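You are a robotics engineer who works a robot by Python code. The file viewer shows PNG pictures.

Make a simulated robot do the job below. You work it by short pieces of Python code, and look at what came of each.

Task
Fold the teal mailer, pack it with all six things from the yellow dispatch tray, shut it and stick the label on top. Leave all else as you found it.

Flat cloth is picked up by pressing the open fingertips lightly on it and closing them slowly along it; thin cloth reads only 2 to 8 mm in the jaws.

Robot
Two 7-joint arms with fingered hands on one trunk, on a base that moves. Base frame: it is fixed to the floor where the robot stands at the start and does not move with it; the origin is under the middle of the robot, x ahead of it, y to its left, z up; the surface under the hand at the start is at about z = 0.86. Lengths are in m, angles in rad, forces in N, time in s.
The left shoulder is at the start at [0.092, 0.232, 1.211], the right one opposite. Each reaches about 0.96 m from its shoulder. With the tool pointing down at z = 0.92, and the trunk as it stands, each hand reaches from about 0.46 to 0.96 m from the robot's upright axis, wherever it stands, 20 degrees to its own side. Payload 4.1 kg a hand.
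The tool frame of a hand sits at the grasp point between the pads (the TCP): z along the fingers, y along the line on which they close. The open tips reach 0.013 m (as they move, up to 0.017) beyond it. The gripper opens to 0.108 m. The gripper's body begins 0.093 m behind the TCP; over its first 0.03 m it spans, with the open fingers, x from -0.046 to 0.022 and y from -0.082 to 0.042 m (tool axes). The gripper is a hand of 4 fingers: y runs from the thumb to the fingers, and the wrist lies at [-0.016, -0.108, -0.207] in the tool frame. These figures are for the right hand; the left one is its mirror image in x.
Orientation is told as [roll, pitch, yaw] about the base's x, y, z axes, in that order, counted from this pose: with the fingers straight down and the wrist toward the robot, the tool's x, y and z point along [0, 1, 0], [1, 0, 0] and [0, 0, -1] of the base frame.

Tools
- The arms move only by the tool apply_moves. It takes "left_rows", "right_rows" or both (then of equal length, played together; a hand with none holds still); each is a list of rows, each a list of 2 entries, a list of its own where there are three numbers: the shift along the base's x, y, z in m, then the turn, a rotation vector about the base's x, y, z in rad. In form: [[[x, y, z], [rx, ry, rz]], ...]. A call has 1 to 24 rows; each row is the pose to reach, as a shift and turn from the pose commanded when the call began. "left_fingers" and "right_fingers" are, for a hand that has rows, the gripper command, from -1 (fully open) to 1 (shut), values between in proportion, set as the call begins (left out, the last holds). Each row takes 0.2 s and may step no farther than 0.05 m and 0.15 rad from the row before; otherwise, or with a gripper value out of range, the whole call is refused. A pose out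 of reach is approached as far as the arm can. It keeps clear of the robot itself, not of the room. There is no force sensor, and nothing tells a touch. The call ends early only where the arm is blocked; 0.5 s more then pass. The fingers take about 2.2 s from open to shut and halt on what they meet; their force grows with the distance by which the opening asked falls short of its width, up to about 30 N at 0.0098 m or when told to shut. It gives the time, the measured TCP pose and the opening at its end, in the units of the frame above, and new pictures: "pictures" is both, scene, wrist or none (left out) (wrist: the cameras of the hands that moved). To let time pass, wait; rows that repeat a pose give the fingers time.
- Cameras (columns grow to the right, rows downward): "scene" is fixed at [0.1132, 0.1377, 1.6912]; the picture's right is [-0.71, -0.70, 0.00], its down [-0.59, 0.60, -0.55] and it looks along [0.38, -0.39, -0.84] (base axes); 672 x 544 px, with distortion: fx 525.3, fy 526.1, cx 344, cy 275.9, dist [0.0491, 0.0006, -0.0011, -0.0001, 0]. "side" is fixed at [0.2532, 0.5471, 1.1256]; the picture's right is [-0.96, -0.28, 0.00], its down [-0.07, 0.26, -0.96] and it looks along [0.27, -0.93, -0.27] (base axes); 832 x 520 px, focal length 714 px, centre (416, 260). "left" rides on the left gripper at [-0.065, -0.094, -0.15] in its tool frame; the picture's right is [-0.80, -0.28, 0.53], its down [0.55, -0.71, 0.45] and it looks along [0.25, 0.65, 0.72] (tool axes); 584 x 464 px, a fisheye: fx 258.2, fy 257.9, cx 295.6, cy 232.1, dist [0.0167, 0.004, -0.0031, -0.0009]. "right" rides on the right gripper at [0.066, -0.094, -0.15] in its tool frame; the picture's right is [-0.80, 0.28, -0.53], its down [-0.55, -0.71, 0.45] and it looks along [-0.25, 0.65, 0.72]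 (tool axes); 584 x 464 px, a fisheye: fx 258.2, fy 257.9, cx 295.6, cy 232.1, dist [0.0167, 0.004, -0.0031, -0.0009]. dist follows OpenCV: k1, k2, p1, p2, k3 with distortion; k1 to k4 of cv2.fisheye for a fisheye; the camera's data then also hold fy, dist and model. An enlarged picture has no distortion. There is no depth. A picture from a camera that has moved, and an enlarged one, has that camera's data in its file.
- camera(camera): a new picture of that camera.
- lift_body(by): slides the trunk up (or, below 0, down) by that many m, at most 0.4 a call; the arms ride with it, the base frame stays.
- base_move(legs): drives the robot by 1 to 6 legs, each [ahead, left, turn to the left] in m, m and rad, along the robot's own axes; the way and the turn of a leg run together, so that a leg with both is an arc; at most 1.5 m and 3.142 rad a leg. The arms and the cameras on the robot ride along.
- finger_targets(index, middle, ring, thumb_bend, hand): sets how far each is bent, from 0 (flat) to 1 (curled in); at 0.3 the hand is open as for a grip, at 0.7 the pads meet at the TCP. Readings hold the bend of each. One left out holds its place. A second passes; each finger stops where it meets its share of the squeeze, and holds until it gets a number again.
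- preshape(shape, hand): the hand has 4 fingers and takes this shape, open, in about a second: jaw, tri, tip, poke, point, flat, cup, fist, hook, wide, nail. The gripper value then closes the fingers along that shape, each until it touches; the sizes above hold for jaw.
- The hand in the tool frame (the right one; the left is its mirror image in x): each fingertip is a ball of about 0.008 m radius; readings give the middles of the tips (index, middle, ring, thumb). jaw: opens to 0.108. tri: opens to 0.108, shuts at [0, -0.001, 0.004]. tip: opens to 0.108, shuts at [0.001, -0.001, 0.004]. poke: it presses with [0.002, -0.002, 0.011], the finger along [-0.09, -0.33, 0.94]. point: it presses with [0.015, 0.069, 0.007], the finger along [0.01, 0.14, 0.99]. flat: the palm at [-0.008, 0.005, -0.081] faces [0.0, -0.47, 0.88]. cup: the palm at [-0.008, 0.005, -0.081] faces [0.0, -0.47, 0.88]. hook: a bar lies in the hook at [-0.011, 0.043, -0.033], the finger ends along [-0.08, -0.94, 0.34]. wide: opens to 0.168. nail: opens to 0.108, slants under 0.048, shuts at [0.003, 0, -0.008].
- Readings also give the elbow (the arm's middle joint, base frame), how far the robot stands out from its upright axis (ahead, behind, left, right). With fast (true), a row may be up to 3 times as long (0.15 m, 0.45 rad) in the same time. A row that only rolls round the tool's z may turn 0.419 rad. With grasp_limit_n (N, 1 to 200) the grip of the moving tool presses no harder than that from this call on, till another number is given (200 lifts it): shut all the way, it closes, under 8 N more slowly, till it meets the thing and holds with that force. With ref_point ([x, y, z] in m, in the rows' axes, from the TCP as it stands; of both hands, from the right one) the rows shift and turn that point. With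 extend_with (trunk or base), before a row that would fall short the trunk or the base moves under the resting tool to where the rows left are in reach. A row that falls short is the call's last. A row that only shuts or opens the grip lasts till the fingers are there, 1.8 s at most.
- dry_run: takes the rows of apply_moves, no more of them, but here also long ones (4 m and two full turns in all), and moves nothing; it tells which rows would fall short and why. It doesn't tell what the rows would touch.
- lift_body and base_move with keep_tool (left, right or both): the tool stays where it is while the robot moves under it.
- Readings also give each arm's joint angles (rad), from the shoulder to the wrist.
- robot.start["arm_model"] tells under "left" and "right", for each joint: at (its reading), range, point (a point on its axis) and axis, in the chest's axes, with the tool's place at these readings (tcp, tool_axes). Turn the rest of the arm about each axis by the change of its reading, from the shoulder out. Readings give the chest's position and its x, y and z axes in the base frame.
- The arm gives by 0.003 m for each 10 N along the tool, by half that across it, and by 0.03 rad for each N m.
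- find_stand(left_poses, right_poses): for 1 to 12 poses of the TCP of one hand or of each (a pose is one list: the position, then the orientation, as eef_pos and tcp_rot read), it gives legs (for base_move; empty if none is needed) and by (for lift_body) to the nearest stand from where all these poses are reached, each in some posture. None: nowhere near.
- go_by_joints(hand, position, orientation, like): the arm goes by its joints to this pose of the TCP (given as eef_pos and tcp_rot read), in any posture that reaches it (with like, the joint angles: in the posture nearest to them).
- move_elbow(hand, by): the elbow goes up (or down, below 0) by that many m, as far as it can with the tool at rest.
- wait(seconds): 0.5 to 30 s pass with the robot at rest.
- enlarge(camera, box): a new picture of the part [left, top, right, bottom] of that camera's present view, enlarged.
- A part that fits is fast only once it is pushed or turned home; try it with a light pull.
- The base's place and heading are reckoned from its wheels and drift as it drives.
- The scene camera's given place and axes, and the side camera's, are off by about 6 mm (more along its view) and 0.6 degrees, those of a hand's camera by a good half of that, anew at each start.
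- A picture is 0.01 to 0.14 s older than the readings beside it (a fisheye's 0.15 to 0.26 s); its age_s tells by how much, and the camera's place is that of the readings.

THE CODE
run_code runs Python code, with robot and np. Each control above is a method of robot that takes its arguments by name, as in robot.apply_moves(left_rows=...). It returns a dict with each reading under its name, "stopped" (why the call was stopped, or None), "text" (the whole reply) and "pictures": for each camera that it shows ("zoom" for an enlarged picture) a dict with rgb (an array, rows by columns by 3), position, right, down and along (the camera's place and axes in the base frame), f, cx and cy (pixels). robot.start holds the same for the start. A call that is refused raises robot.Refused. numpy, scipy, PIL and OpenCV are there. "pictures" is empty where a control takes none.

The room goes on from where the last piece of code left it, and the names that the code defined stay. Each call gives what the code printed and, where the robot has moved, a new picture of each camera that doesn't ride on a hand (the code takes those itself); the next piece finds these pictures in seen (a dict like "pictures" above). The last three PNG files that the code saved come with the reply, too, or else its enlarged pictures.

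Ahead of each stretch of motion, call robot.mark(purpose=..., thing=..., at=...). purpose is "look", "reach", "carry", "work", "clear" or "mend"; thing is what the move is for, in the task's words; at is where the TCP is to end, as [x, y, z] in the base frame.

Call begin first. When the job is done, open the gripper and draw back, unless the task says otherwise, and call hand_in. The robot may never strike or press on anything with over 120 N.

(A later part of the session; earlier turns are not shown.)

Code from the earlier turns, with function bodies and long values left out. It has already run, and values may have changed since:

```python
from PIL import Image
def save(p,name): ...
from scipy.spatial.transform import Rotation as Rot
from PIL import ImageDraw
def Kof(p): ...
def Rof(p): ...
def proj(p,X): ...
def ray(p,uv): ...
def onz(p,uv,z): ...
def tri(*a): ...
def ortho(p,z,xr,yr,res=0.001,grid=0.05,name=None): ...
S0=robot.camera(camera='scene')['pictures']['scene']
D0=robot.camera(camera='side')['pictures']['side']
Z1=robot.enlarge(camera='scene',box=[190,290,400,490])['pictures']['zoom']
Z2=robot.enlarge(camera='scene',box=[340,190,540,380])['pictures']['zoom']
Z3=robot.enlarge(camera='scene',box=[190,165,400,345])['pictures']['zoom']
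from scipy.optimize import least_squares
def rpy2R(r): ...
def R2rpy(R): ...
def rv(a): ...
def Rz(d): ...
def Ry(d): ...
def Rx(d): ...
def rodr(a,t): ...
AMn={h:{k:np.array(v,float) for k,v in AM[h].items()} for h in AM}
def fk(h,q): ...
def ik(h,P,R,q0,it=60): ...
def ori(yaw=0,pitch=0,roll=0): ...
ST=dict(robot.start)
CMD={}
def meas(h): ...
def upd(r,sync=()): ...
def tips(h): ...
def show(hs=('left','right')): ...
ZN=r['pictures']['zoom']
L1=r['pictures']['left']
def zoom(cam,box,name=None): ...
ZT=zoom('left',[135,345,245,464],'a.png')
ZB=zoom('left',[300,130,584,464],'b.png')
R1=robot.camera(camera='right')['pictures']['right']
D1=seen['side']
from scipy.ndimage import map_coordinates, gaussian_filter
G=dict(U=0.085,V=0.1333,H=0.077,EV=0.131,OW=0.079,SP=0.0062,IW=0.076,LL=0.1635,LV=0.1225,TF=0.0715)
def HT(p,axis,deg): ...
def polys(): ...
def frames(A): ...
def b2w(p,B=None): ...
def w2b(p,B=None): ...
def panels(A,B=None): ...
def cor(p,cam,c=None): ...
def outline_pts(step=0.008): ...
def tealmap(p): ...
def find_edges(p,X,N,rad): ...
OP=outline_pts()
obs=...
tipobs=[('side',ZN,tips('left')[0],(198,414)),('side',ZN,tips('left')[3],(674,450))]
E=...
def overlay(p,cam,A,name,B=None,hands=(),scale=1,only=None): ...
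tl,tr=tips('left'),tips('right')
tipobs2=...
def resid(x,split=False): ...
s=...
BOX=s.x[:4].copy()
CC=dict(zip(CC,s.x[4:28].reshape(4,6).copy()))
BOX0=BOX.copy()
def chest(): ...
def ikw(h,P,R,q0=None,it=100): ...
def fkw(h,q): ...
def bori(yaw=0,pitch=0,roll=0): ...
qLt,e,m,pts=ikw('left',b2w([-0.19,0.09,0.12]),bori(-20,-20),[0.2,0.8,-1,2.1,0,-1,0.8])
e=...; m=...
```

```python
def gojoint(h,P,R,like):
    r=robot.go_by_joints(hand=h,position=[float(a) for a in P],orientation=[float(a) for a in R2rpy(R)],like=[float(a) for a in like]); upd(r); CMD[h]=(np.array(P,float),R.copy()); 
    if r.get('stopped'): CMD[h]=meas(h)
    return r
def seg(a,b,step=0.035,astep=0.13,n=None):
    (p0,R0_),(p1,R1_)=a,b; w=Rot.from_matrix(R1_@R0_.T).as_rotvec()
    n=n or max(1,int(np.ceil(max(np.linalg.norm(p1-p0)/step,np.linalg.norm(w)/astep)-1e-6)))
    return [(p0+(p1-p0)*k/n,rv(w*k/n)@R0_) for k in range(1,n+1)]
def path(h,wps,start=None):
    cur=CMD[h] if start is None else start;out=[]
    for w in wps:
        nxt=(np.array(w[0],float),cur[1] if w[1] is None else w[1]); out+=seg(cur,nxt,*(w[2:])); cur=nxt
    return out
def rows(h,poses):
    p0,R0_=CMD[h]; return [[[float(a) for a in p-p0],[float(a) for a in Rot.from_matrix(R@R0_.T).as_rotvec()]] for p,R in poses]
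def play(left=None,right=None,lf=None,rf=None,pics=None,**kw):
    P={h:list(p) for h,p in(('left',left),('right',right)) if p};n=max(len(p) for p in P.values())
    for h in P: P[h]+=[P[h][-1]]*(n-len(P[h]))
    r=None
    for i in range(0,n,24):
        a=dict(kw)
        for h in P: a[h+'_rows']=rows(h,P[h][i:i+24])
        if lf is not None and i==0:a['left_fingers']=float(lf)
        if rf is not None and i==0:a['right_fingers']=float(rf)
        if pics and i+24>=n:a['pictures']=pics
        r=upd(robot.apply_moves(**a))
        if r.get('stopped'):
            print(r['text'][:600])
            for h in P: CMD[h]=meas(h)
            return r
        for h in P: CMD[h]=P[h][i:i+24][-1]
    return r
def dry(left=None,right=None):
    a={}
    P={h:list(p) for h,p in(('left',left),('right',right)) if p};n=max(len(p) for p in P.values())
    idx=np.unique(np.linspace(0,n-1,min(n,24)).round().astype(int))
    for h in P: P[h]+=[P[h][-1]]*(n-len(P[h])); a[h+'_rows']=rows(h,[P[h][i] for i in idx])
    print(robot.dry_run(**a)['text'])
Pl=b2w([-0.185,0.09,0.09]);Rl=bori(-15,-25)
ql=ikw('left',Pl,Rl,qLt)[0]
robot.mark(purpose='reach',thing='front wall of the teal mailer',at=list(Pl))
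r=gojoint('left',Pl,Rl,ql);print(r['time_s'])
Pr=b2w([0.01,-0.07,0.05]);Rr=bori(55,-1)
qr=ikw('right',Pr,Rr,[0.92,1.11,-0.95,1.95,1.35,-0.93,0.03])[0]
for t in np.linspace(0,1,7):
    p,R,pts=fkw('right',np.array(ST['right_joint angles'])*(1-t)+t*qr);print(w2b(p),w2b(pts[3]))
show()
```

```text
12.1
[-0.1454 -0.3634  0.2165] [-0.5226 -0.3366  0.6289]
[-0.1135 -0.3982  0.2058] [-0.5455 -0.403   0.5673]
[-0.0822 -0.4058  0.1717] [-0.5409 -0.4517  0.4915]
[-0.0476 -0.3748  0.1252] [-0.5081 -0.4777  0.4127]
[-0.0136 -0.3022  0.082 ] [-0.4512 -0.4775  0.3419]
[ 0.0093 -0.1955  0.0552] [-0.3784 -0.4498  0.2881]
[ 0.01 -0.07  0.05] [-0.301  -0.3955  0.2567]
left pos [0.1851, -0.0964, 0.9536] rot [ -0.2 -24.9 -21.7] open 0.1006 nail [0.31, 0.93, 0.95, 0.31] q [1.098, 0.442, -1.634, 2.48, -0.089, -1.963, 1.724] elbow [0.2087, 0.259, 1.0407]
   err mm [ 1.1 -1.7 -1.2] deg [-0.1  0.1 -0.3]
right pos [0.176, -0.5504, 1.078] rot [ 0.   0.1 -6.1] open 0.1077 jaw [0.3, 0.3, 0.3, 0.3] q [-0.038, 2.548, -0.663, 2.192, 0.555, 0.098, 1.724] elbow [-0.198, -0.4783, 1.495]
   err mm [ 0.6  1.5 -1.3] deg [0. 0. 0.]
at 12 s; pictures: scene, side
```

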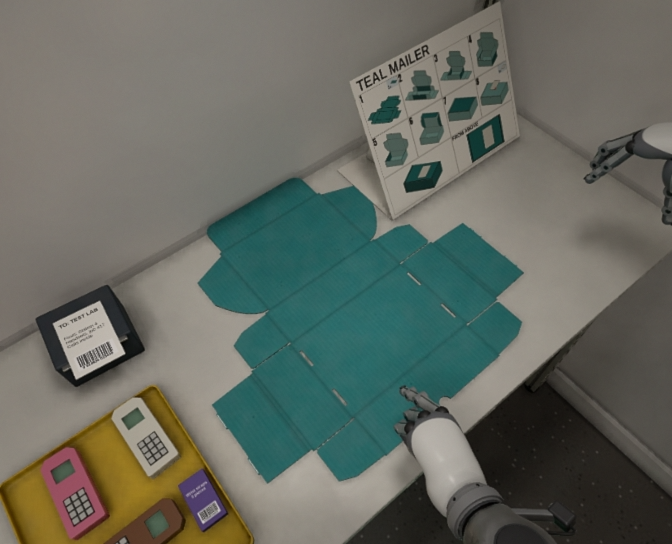

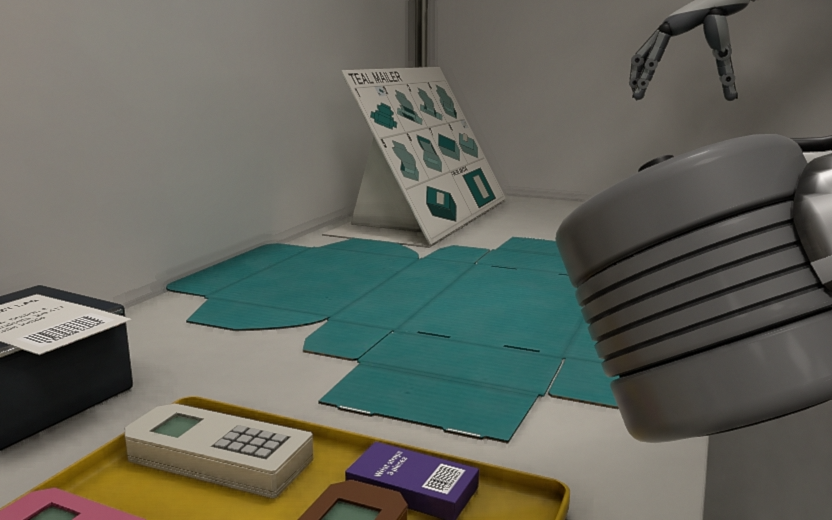

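```python
print(ql)
def selfmotion(h,P,R,q0,n=40,ds=0.12):
    c,A=chest();Pc=A.T@(P-c);Rc=A.T@R;lo,hi=AMn[h]['range'].T;out=[]
    for sg in(1,-1):
        q=np.array(q0,float);prev=None;lst=[]
        for k in range(n):
            for _ in range(6):
                p,Rr_,pts,ax=fk(h,q);e=np.r_[Pc-p,0.3*Rot.from_matrix(Rc@Rr_.T).as_rotvec()];J=np.r_[np.cross(ax,p-pts).T,0.3*ax.T];q=q+np.linalg.pinv(J)@e
            m=np.minimum(q-lo,hi-q).min()
            if m<-0.05 and k>0:break
            lst.append((q.copy(),m,A@pts[3]+c));nv=np.linalg.svd(J)[2][-1]
            nv=nv*(sg if prev is None else np.sign(nv@prev));prev=nv;q=q+ds*nv
        out=lst[::-1] if sg==1 else out+lst[1:]
    return out
for q,m,e in selfmotion('left',*CMD['left'],ST['left_joint angles'],ds=0.2): print(np.round(q,2),round(m,2),w2b(e))
print(robot.dry_run(left_rows=rows('left',path('left',[(b2w([-0.19,0.09,0.012]),bori(0,-30))])))['text'])
```

```text
[ 0.1807 -0.1143 -1.0076  2.3386 -0.6278 -1.6378  0.4832]
[ 2.19  0.18 -2.4   2.54  0.32 -1.54  3.  ] -0.03 [-0.2208  0.2422  0.529 ]
[ 2.09  0.25 -2.34  2.54  0.31 -1.61  2.87] -0.03 [-0.1983  0.2759  0.5046]
[ 1.98  0.31 -2.27  2.54  0.29 -1.67  2.75] -0.03 [-0.1803  0.3079  0.4755]
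[ 1.87  0.36 -2.2   2.54  0.27 -1.73  2.62] -0.02 [-0.1672  0.3374  0.4425]
[ 1.76  0.41 -2.12  2.53  0.23 -1.79  2.5 ] -0.02 [-0.1589  0.3639  0.4066]
[ 1.65  0.44 -2.04  2.53  0.19 -1.84  2.37] -0.01 [-0.1554  0.387   0.3686]
[ 1.54  0.46 -1.96  2.52  0.15 -1.88  2.24] -0.01 [-0.1564  0.4063  0.3296]
[ 1.43  0.47 -1.88  2.51  0.09 -1.91  2.12] 0.0 [-0.1617  0.4218  0.29  ]
[ 1.32  0.47 -1.79  2.5   0.04 -1.94  1.99] 0.01 [-0.1709  0.4334  0.2506]
[ 1.21  0.46 -1.71  2.49 -0.02 -1.95  1.86] 0.03 [-0.1837  0.4412  0.2119]
[ 1.1   0.44 -1.63  2.47 -0.08 -1.96  1.72] 0.04 [-0.2     0.4451  0.1742]
[ 1.    0.42 -1.55  2.46 -0.14 -1.96  1.59] 0.04 [-0.2194  0.4453  0.1381]
[ 0.89  0.38 -1.47  2.45 -0.21 -1.96  1.46] 0.05 [-0.2417  0.4417  0.1038]
[ 0.8   0.34 -1.39  2.43 -0.27 -1.94  1.32] 0.07 [-0.2668  0.4344  0.0718]
[ 0.7   0.29 -1.32  2.41 -0.33 -1.91  1.19] 0.09 [-0.2945  0.4233  0.0425]
[ 0.6   0.23 -1.25  2.4  -0.39 -1.88  1.06] 0.11 [-0.3245  0.4085  0.0164]
[ 0.51  0.16 -1.19  2.39 -0.45 -1.84  0.93] 0.13 [-0.3564  0.3901 -0.0058]
[ 0.42  0.09 -1.13  2.37 -0.51 -1.79  0.8 ] 0.14 [-0.3899  0.3681 -0.0237]
[ 0.32  0.01 -1.07  2.36 -0.56 -1.74  0.67] 0.15 [-0.4245  0.3429 -0.0366]
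[ 0.23 -0.07 -1.02  2.35 -0.6  -1.67  0.54] 0.17 [-0.4593  0.3148 -0.0439]
[ 0.14 -0.16 -0.98  2.34 -0.64 -1.61  0.42] 0.18 [-0.4937  0.2843 -0.0452]
[ 0.04 -0.25 -0.95  2.33 -0.67 -1.53  0.29] 0.15 [-0.5268  0.2522 -0.0404]
[-0.06 -0.34 -0.92  2.32 -0.7  -1.46  0.17] 0.06 [-0.5576  0.2193 -0.0293]
[-0.16 -0.44 -0.91  2.31 -0.72 -1.38  0.06] -0.04 [-0.5854  0.1865 -0.0123]
every row is in reach
left fingertips at the last pose, as now bent (base frame): [[0.233, -0.1, 0.905], [0.151, -0.081, 0.919], [0.145, -0.063, 0.925], [0.128, -0.081, 0.845]]
at 14 s; pictures: scene, side
```

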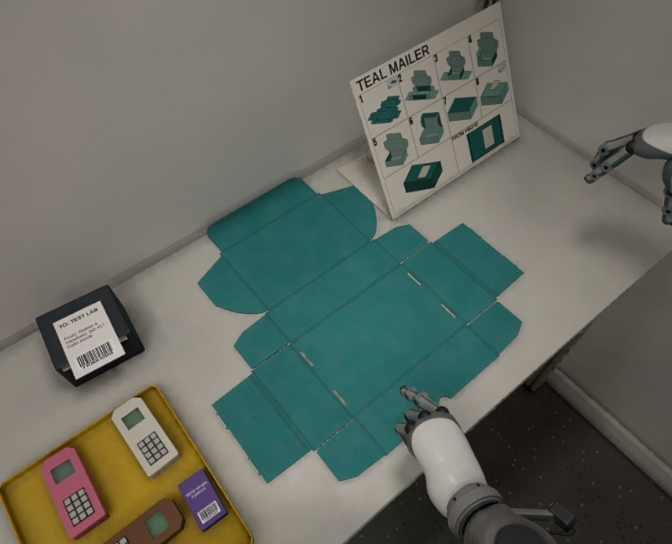

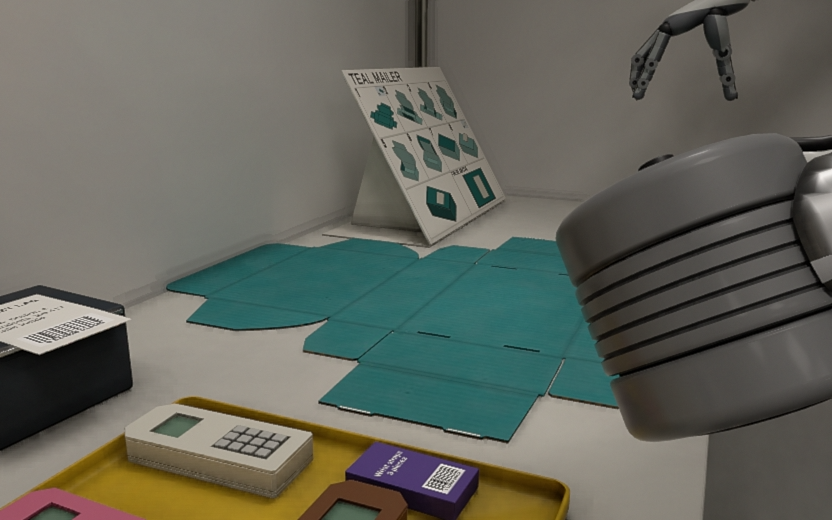

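```python
robot.mark(purpose='reach',thing='front wall of the teal mailer',at=ST['left_eef_pos'])
r=upd(robot.base_move(legs=[[-0.11,0,0]],keep_tool='left'),('left','right'));print(r['time_s'],r['robot x, y, heading']);show()
qr=ikw('right',Pr,Rr,[0.92,1.11,-0.95,1.95,1.35,-0.93,0.03])[0];print(qr)
for t in np.linspace(0,1,7):
    p,R,pts=fkw('right',np.array(ST['right_joint angles'])*(1-t)+t*qr);print(w2b(p),w2b(pts[3]))
for q,m,e in selfmotion('left',*CMD['left'],ST['left_joint angles'],ds=0.3): print(np.round(q,2),round(m,2),w2b(e))
```

```text
17.6 [-0.3587, 0.0105, -0.109]
left pos [0.1836, -0.0977, 0.953] rot [  0.  -24.9 -21.8] open 0.1006 nail [0.31, 0.93, 0.95, 0.31] q [1.15, 0.579, -1.504, 2.262, 0.038, -1.607, 1.67] elbow [0.1101, 0.3103, 1.0775]
   err mm [0. 0. 0.] deg [0. 0. 0.]
right pos [0.0647, -0.5401, 1.0787] rot [ 0.2  0.  -6.1] open 0.1077 jaw [0.3, 0.3, 0.3, 0.3] q [-0.038, 2.555, -0.665, 2.19, 0.557, 0.105, 1.724] elbow [-0.3086, -0.4666, 1.4928]
   err mm [0. 0. 0.] deg [0. 0. 0.]
[ 1.0387  0.8641 -0.8928  1.4823  1.4635 -1.0227 -0.2568]
[-0.2582 -0.3658  0.2182] [-0.6348 -0.3358  0.6305]
[-0.2047 -0.4332  0.2244] [-0.6585 -0.4123  0.5574]
[-0.1575 -0.4701  0.1932] [-0.6455 -0.4635  0.4672]
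[-0.1042 -0.4535  0.1369] [-0.5964 -0.4824  0.3771]
[-0.0471 -0.3735  0.0812] [-0.5199 -0.4648  0.303 ]
[-0.0023 -0.2381  0.0493] [-0.4312 -0.4105  0.2563]
[ 0.0099 -0.07    0.05  ] [-0.3485 -0.3237  0.2413]
[ 2.22  0.26 -2.54  2.26  0.19 -1.18  2.97] 0.02 [-0.3334  0.2693  0.5473]
[ 2.09  0.38 -2.42  2.26  0.2  -1.25  2.77] 0.14 [-0.3081  0.3212  0.5196]
[ 1.95  0.47 -2.29  2.27  0.2  -1.33  2.58] 0.25 [-0.2898  0.3687  0.4814]
[ 1.8   0.55 -2.14  2.27  0.19 -1.4   2.39] 0.24 [-0.2789  0.4096  0.4352]
[ 1.64  0.59 -1.99  2.27  0.16 -1.46  2.21] 0.25 [-0.2756  0.4423  0.3832]
[ 1.48  0.62 -1.82  2.26  0.13 -1.51  2.03] 0.25 [-0.2795  0.4661  0.3276]
[ 1.31  0.61 -1.66  2.25  0.09 -1.56  1.85] 0.26 [-0.2903  0.4805  0.2701]
[ 1.15  0.58 -1.5   2.24  0.04 -1.59  1.67] 0.27 [-0.3076  0.4853  0.2124]
[ 1.    0.52 -1.35  2.23 -0.02 -1.61  1.48] 0.29 [-0.331   0.4799  0.1562]
[ 0.85  0.44 -1.21  2.21 -0.09 -1.62  1.29] 0.3 [-0.3602  0.4643  0.1036]
[ 0.72  0.33 -1.08  2.19 -0.16 -1.62  1.1 ] 0.32 [-0.3943  0.4385  0.057 ]
[ 0.6   0.21 -0.96  2.17 -0.24 -1.6   0.9 ] 0.35 [-0.432   0.4032  0.019 ]
[ 0.48  0.07 -0.85  2.15 -0.31 -1.57  0.7 ] 0.37 [-0.4719  0.3598 -0.0084]
[ 0.38 -0.08 -0.75  2.13 -0.38 -1.52  0.51] 0.32 [-0.5121  0.31   -0.0232]
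[ 0.29 -0.24 -0.66  2.11 -0.45 -1.45  0.31] 0.16 [-0.5509  0.2561 -0.0244]
[ 0.2  -0.41 -0.58  2.09 -0.51 -1.38  0.12] -0.0 [-0.5862  0.2008 -0.0113]
at 18 s; pictures: scene, side
```

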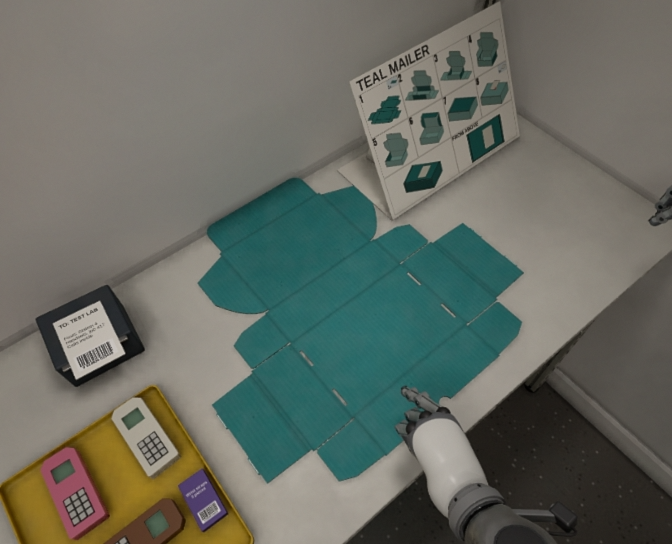

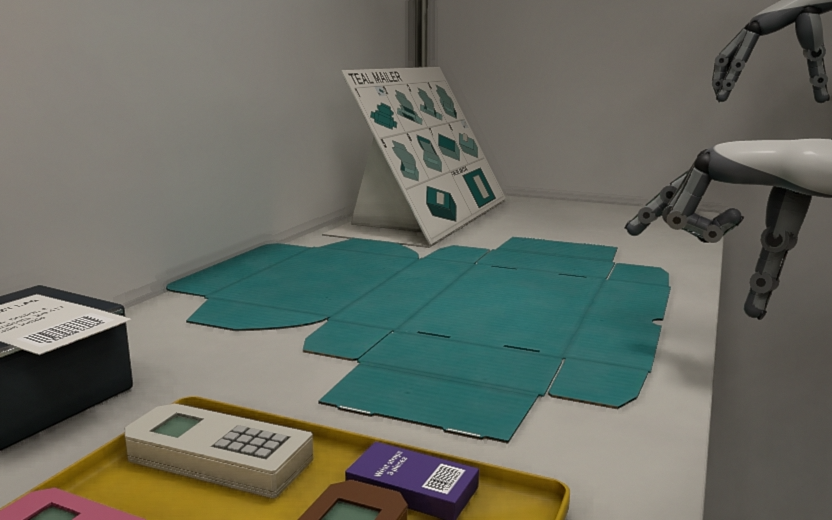

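```python
Pr=b2w([0.01,-0.07,0.045]);Rr=bori(55,-1)
robot.mark(purpose='reach',thing='base of the teal mailer',at=list(Pr))
r=gojoint('right',Pr,Rr,qr)
Pl=b2w([-0.19,0.09,0.05]);Rl=bori(-5,-20)
robot.mark(purpose='reach',thing='front wall of the teal mailer',at=list(Pl))
r=play(left=path('left',[(Pl,Rl,0.007)]),lf=0.26)
show();print(ST['left_fingertips'],ST['right_fingertips'])
def zoomat(cam,X,w,name=None,h=None):
    p=seen[cam] if cam in seen else robot.camera(camera=cam)['pictures'][cam]
    c=proj(cor(p,cam),X)[0];H_,W_=p['rgb'].shape[:2];h=h or w*H_/W_
    l=np.clip(c[0]-w/2,0,W_-w);t=np.clip(c[1]-h/2,0,H_-h)
    return zoom(cam,[l,t,l+w,t+h],name)
ZA=zoomat('side',tips('left')[[0,3]].mean(0)+[0,0,0.01],140,'a.png');print(proj(cor(ZA,'side'),tips('left')))
ZC=zoomat('side',meas('right')[0],160,'b.png');print(proj(cor(ZC,'side'),tips('right')))
ZD=zoomat('scene',b2w([-0.07,0,0.04]),220,'c.png');print(proj(cor(ZD,'scene'),tips('right')),proj(cor(ZD,'scene'),tips('left')))
```

```text
left pos [0.1767, -0.0924, 0.9156] rot [  0.  -20.3 -11.6] open 0.041 nail [0.62, 0.93, 0.95, 0.3] q [1.098, 0.478, -1.503, 2.197, 0.082, -1.784, 1.747] elbow [0.1025, 0.2855, 1.0462]
   err mm [-2.3  1.7  0.8] deg [-0.1 -0.3 -0.1]
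right pos [0.3606, -0.2759, 0.91] rot [ 0.1 -1.1 48.5] open 0.1077 jaw [0.3, 0.3, 0.3, 0.3] q [1.028, 0.878, -0.895, 1.513, 1.454, -1.011, -0.239] elbow [-0.0278, -0.4925, 1.104]
   err mm [ 1.  -0.2  0.2] deg [ 0.1  0.  -0. ]
[[-0.001, 0.0274, -0.0079], [0.0096, -0.0039, -0.0504], [0.0271, -0.0077, -0.06], [0.0004, -0.0283, -0.0086]] [[0.0094, 0.0612, 0.0038], [-0.0091, 0.062, 0.0033], [-0.0272, 0.0617, 0.0001], [-0.0076, -0.0613, 0.0019]]
[[236.0295 240.5962]
 [569.6398 112.7527]
 [619.4014  97.1534]
 [596.0459 417.6756]]
[[232.482  318.4592]
 [178.9496 297.6281]
 [132.653  265.8206]
 [594.3535 231.3761]]
[[225.8102 122.4162]
 [220.8712  94.0047]
 [218.2908  64.1353]
 [435.5535  82.0109]] [[355.7639 509.1413]
 [406.8869 584.5034]
 [388.4538 616.6213]
 [419.3984 614.8277]]
at 25 s; pictures: scene, side, a.png, b.png, c.png
```

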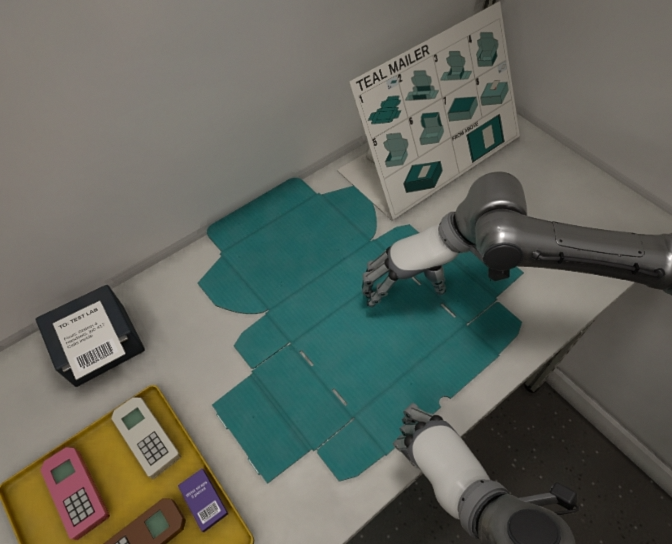

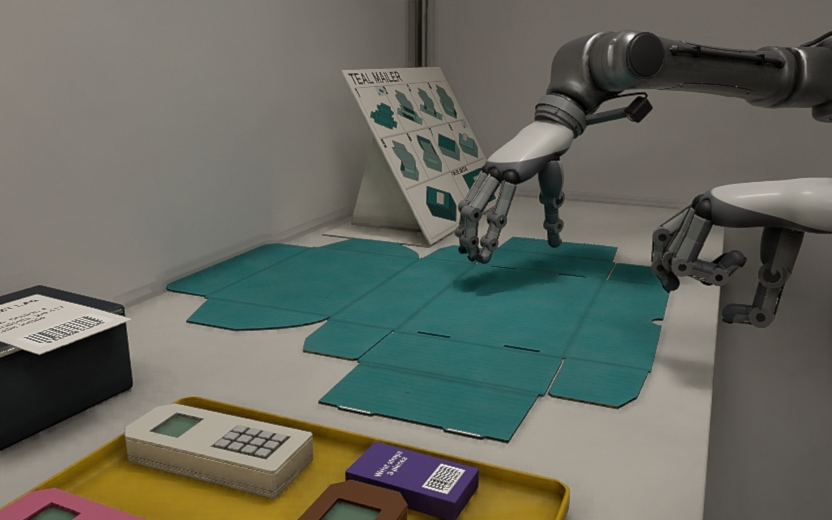

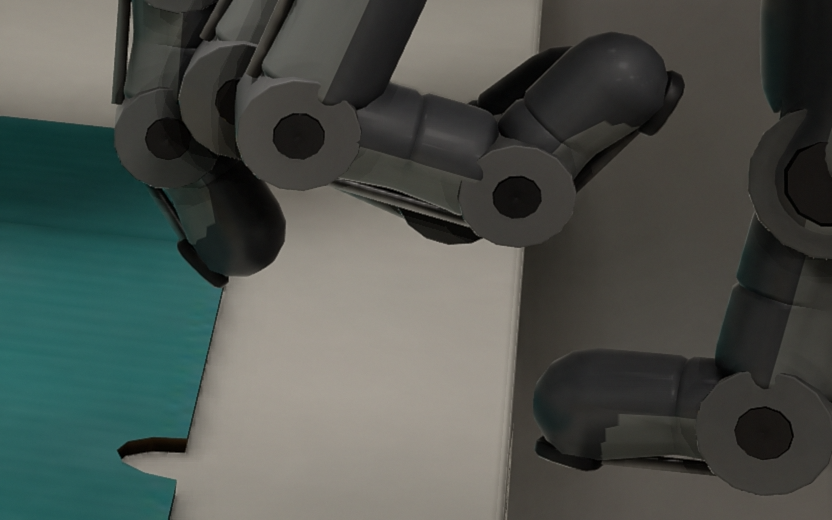

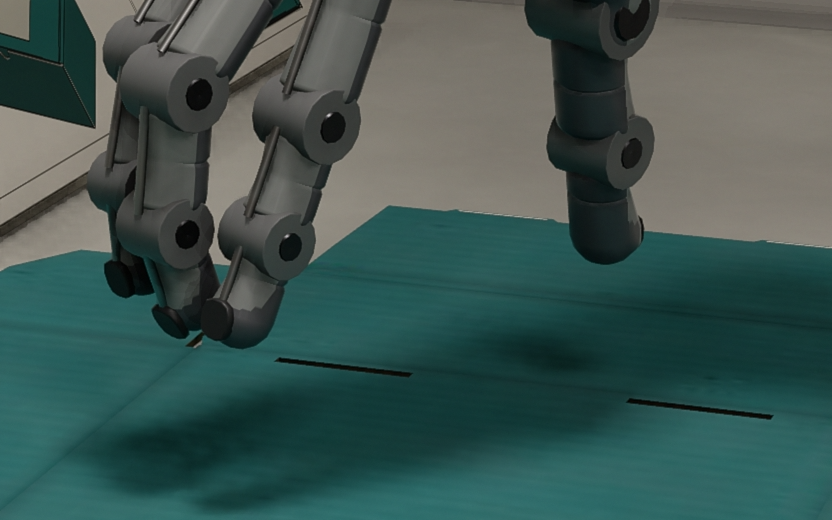

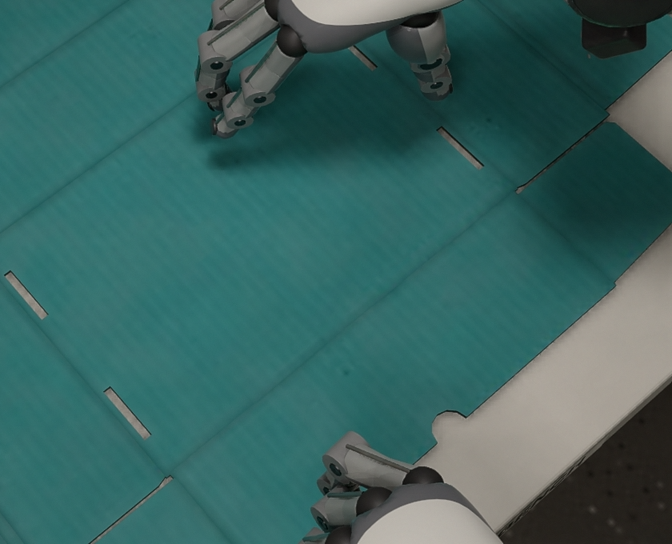

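```python
Pr=b2w([0.01,-0.07,0.0095])
robot.mark(purpose='work',thing='base of the teal mailer (hold it down)',at=list(Pr))
r=play(right=path('right',[(b2w([0.01,-0.07,0.017]),None,0.015),(Pr,None,0.003)]))
show(['right']);print(ST['right_fingertips']);print(w2b(tips('right')))
robot.mark(purpose='reach',thing='front wall of the teal mailer',at=list(CMD['left'][0]))
r=upd(robot.finger_targets(index=0.93,hand='left'));show();print(ST['left_fingertips']);print(w2b(tips('right')))
ZC=zoomat('side',meas('right')[0],160,'b.png');print(proj(cor(ZC,'side'),tips('right')))
ZA=zoomat('side',tips('left')[3]+[0.02,0,0.01],140,'a.png');print(proj(cor(ZA,'side'),tips('left')))
```

```text
right pos [0.3594, -0.2758, 0.8755] rot [ 0.1 -1.1 48.5] open 0.1078 jaw [0.3, 0.3, 0.3, 0.3] q [0.986, 0.85, -0.908, 1.484, 1.428, -0.97, -0.269] elbow [-0.03, -0.4876, 1.0871]
   err mm [-0.2 -0.1  1.2] deg [ 0.1  0.  -0. ]
[[0.0094, 0.0612, 0.0038], [-0.0091, 0.062, 0.0033], [-0.0272, 0.0617, 0.0001], [-0.0076, -0.0613, 0.0019]]
[[ 0.0373 -0.0145  0.0081]
 [ 0.0529 -0.0245  0.0085]
 [ 0.0675 -0.0352  0.0117]
 [-0.0191 -0.1246  0.0076]]
left pos [0.1765, -0.0922, 0.9156] rot [  0.  -20.3 -11.6] open 0.015 fingers [0.85, 0.93, 0.95, 0.26] q [1.098, 0.478, -1.503, 2.197, 0.082, -1.784, 1.747] elbow [0.1019, 0.2848, 1.0454]
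   err mm [-2.5  1.9  0.8] deg [-0.1 -0.3 -0.1]
right pos [0.3592, -0.2757, 0.8756] rot [ 0.1 -1.1 48.5] open 0.1078 jaw [0.3, 0.3, 0.3, 0.3] q [0.986, 0.85, -0.908, 1.484, 1.428, -0.97, -0.269] elbow [-0.03, -0.4876, 1.0871]
   err mm [-0.4  0.   1.3] deg [ 0.1  0.  -0. ]
[[-0.0049, -0.0098, -0.0307], [0.0096, -0.0039, -0.0504], [0.0271, -0.0077, -0.06], [0.0004, -0.0283, -0.0086]]
[[ 0.0371 -0.0145  0.0082]
 [ 0.0527 -0.0244  0.0086]
 [ 0.0673 -0.0351  0.0118]
 [-0.0193 -0.1245  0.0077]]
[[233.7147 327.9818]
 [180.7296 304.7893]
 [134.8875 270.8936]
 [591.9054 228.8936]]
[[511.316  144.8919]
 [529.7342  36.0445]
 [579.5744  20.4558]
 [556.1033 341.0704]]
at 27 s; pictures: scene, side, b.png, a.png
```

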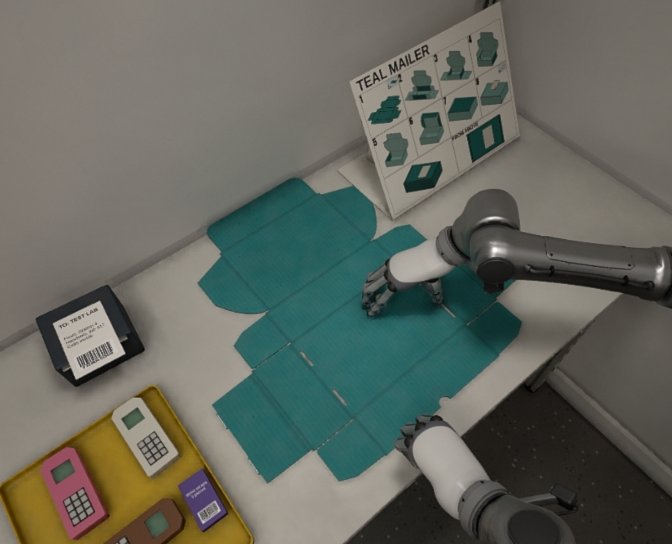

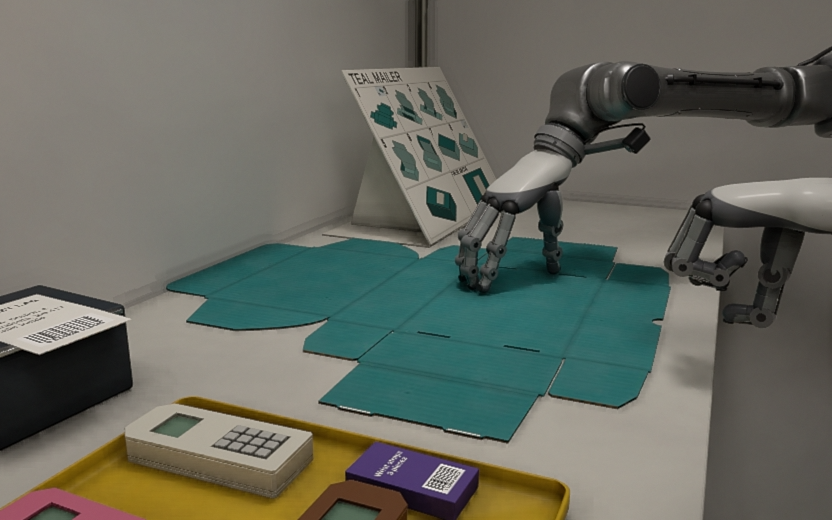

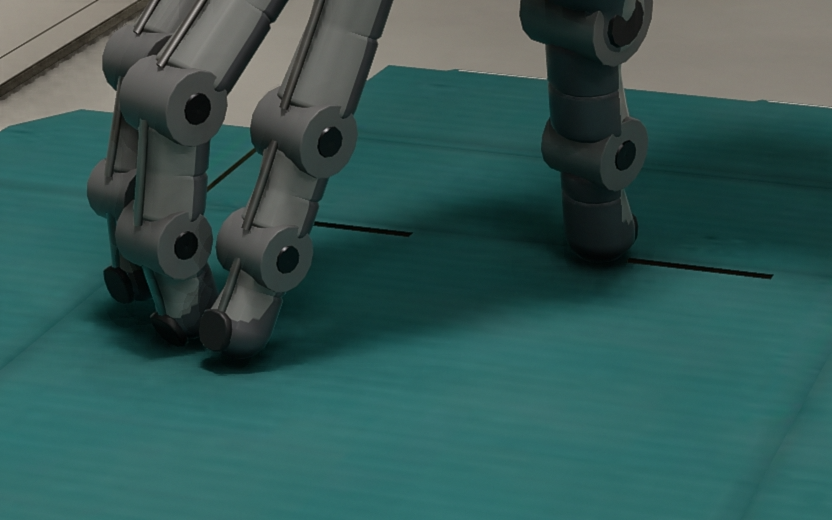

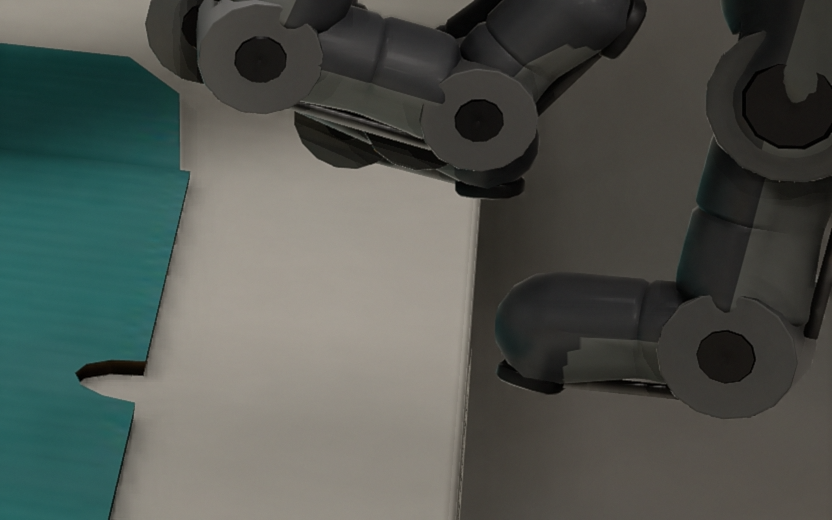

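```python
Pr=b2w([0.01,-0.07,0.0065])
robot.mark(purpose='work',thing='base of the teal mailer (hold it down)',at=list(Pr))
r=play(right=path('right',[(Pr,None,0.003)]))
show();print(ST['right_fingertips'],ST['left_fingertips']);print(w2b(tips('right')))
ZC=zoomat('side',meas('right')[0],160,'b.png');print(proj(cor(ZC,'side'),tips('right')))
```

```text
left pos [0.1766, -0.0919, 0.9166] rot [  0.  -20.3 -11.6] open 0.0271 fingers [0.93, 0.93, 0.95, 0.28] q [1.098, 0.478, -1.503, 2.197, 0.082, -1.784, 1.747] elbow [0.1019, 0.2848, 1.0454]
   err mm [-2.4  2.2  1.8] deg [-0.1 -0.3 -0.1]
right pos [0.359, -0.2759, 0.8746] rot [-0.1 -1.4 48.5] open 0.1075 jaw [0.3, 0.3, 0.3, 0.3] q [0.983, 0.848, -0.906, 1.482, 1.426, -0.963, -0.272] elbow [-0.0324, -0.4878, 1.0852]
   err mm [-0.6 -0.2  3.3] deg [ 0.3 -0.3  0. ]
[[0.0094, 0.0612, 0.0038], [-0.0091, 0.062, 0.0033], [-0.0272, 0.0617, 0.0001], [-0.0076, -0.0613, 0.0019]] [[-0.0035, -0.0145, -0.0488], [0.0096, -0.0039, -0.0504], [0.0271, -0.0077, -0.06], [0.0004, -0.0283, -0.0086]]
[[ 0.0369 -0.0146  0.0075]
 [ 0.0525 -0.0246  0.008 ]
 [ 0.0671 -0.0353  0.0112]
 [-0.0194 -0.1248  0.0063]]
[[234.7971 325.4896]
 [181.7733 302.0167]
 [135.9641 267.8829]
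 [592.2283 228.7934]]
at 28 s; pictures: scene, side, b.png
```

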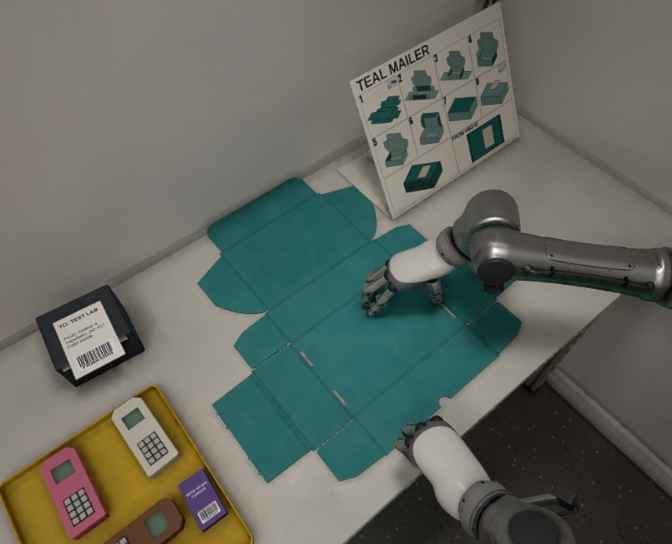

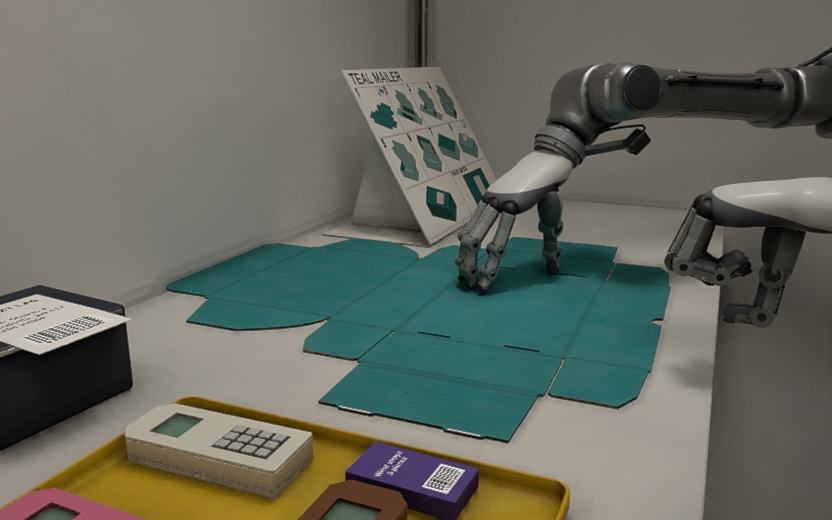

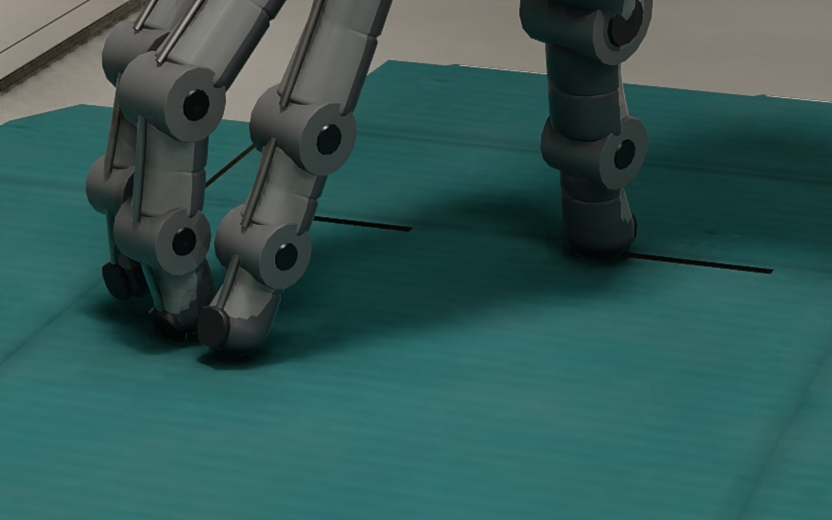

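```python
def fitflat(pics,B0,OPs=None,iters=2):
    B=np.array(B0,float);O=OP if OPs is None else OPs;sc=np.array([0.9939,0.9935,1])
    for it in range(iters):
        E=[find_edges(cor(p,c),b2w(O[:,:3]*sc,B),O[:,3:]@Rz(B[3]).T,rad) for c,p,rad in pics]
        def f(x):
            Bx=np.array([x[0],x[1],B[2],x[2]])
            return np.concatenate([((proj(cor(p,c),b2w(O[e[:,0].astype(int),:3]*sc,Bx))-e[:,1:3])*e[:,3:5]).sum(1)/(0.07*rad) for (c,p,rad),e in zip(pics,E) if len(e)])
        s=least_squares(f,B[[0,1,3]],loss='cauchy',x_scale=[.001,.001,.1]);B[[0,1,3]]=s.x
    print('fit',B,[len(e) for e in E],np.median(np.abs(s.fun)).round(2));return B
Pr=b2w([-0.01,-0.058,0.007])
robot.mark(purpose='work',thing='teal mailer (slide it clear of the card)',at=list(Pr))
Rl=bori(-3,0)
TH=np.array([0.0004,-0.0283,-0.0086])
Pl=b2w([-0.162-0.02-0.022,0.09+0.012,-0.0038+0.0104+0.006])-Rl@TH
r=play(right=path('right',[(Pr,None,0.004)]),left=path('left',[(Pl,Rl,0.01,0.06)]))
show()
Sx=robot.camera(camera='scene')['pictures']['scene'];Dx=robot.camera(camera='side')['pictures']['side']
B=BOX.copy();B[:2]=b2w([-0.02,0.012,0])[:2]
BOX=fitflat([('scene',Sx,6),('side',Dx,8)],B);print(w2b(BOX[:3],BOX0));print(w2b(tips('left')))
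ZA=zoomat('side',tips('left')[3]+[0.01,0,0.0],140,'a.png');print(proj(cor(ZA,'side'),tips('left')))
Lx=robot.camera(camera='left')['pictures']['left'];overlay(Lx,'left',{},'b.png',hands=('left',),scale=2)
```

```text
left pos [0.1932, -0.0832, 0.8717] rot [ 0.1  0.2 -9.3] open 0.0273 fingers [0.93, 0.93, 0.95, 0.28] q [1.077, 0.494, -1.344, 2.072, 0.483, -1.669, 1.649] elbow [0.0985, 0.2902, 1.0438]
   err mm [-1.1  2.5  2.9] deg [0.1 0.2 0.2]
right pos [0.341, -0.2626, 0.8731] rot [-0.1 -1.5 48.5] open 0.1042 jaw [0.3, 0.3, 0.3, 0.33] q [0.955, 0.873, -0.911, 1.587, 1.37, -0.955, -0.182] elbow [-0.0394, -0.4958, 1.0808]
   err mm [-0.1 -1.1  1.3] deg [ 0.3 -0.4 -0. ]
fit [ 0.3569 -0.204   0.8648 -6.6101] [176, 156] 0.41
[-0.0008  0.001   0.    ]
[[-0.191   0.0982  0.0557]
 [-0.1798  0.1108  0.0573]
 [-0.1827  0.1285  0.0669]
 [-0.2047  0.1028  0.0156]]
[[420.9693  -6.2511]
 [337.3733  -0.1675]
 [359.8801 -23.0239]
 [488.064  270.4274]]
at 30 s; pictures: scene, side, a.png, b.png
```

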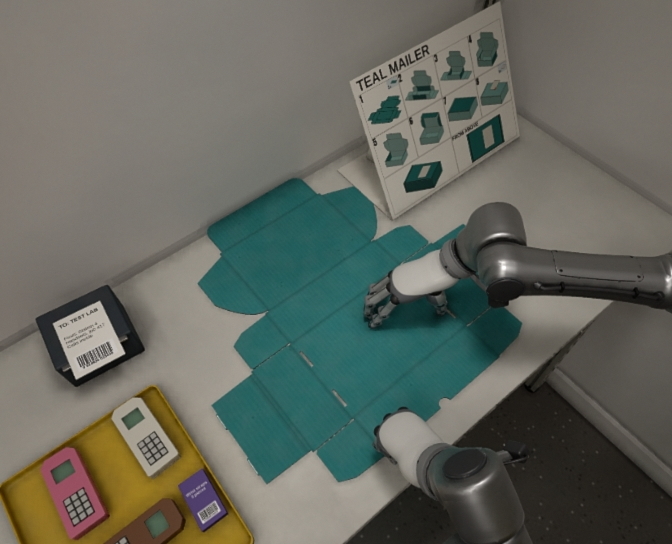

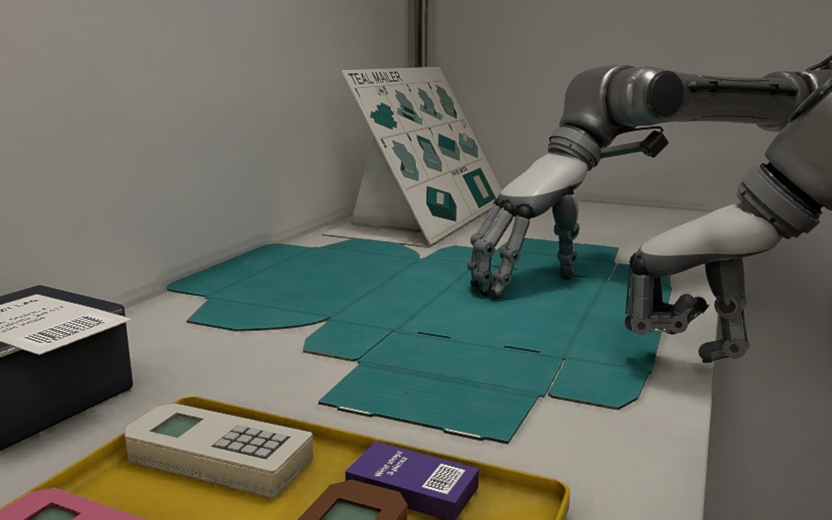

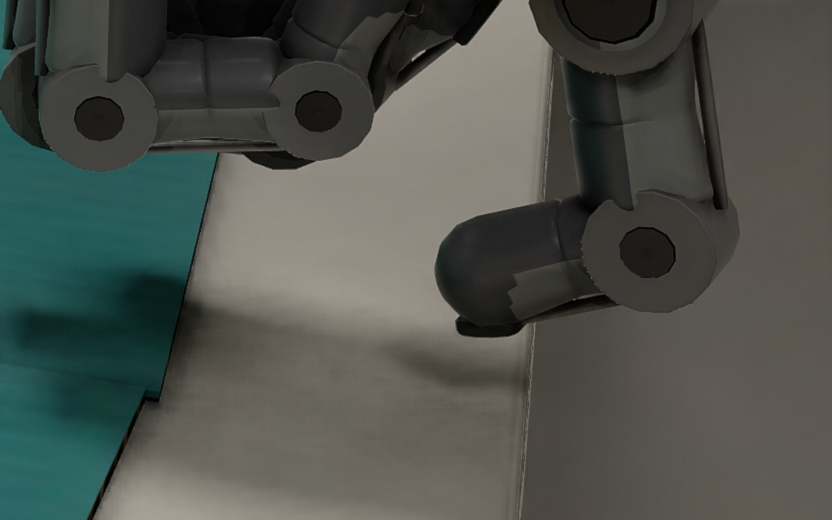

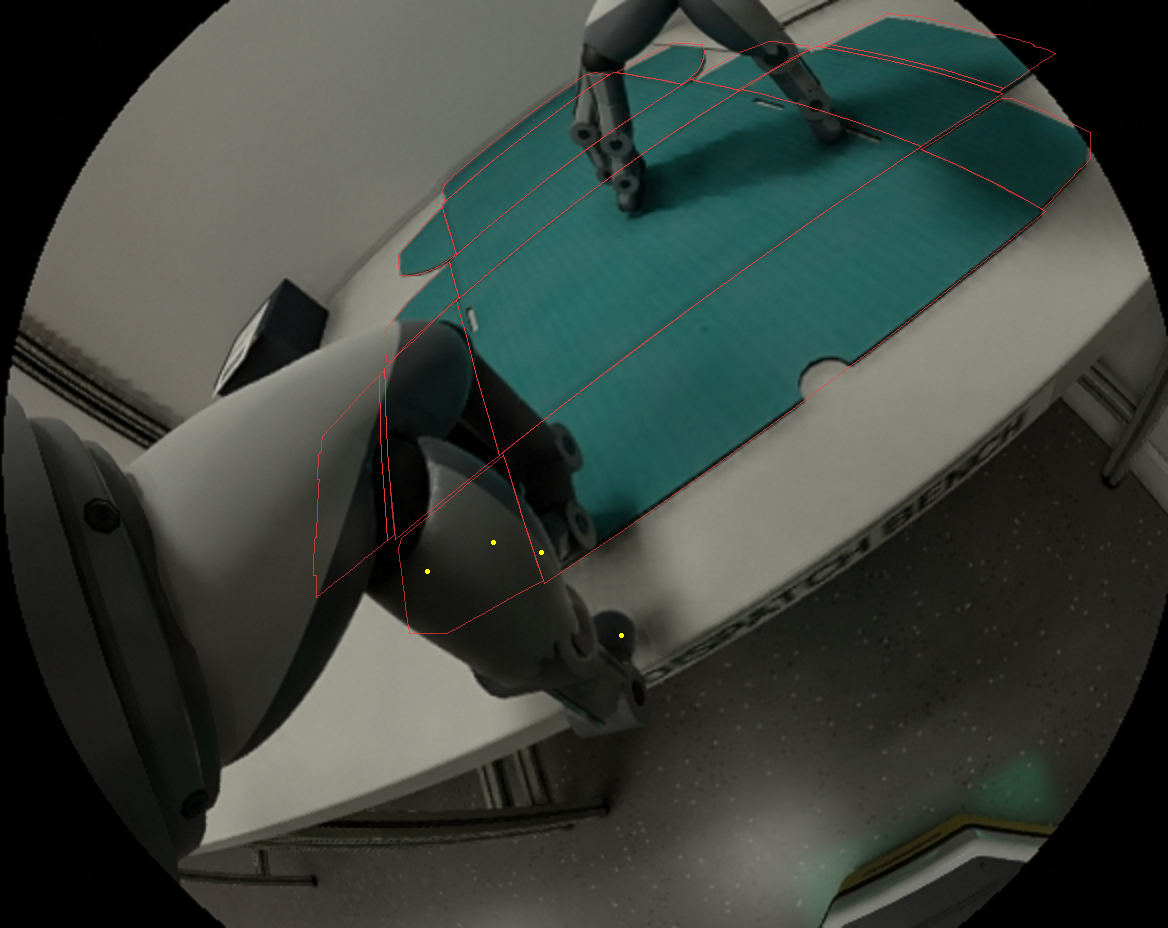

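```python
print(ST['right_fingertips']);print(w2b(tips('right')))
ZC=zoomat('side',meas('right')[0],140,'a.png');print(proj(cor(ZC,'side'),tips('right')))
ZC2=zoomat('left',tips('right')[[0,3]].mean(0),150,'b.png')
Rx_=robot.camera(camera='right')['pictures']['right'];overlay(Rx_,'right',{},'c.png',hands=('right',),scale=2)
```

```text
[[0.0094, 0.0612, 0.0038], [-0.0088, 0.0619, 0.0041], [-0.0272, 0.0617, 0.0001], [-0.0076, -0.0613, 0.0019]]
[[ 0.0183 -0.0045  0.0061]
 [ 0.0337 -0.0143  0.0058]
 [ 0.0486 -0.0251  0.0098]
 [-0.0379 -0.1146  0.0048]]
[[205.3349 338.763 ]
 [143.3353 315.0172]
 [ 87.6013 270.3443]
 [614.9281 223.6736]]
at 30 s; pictures: a.png, b.png, c.png
```

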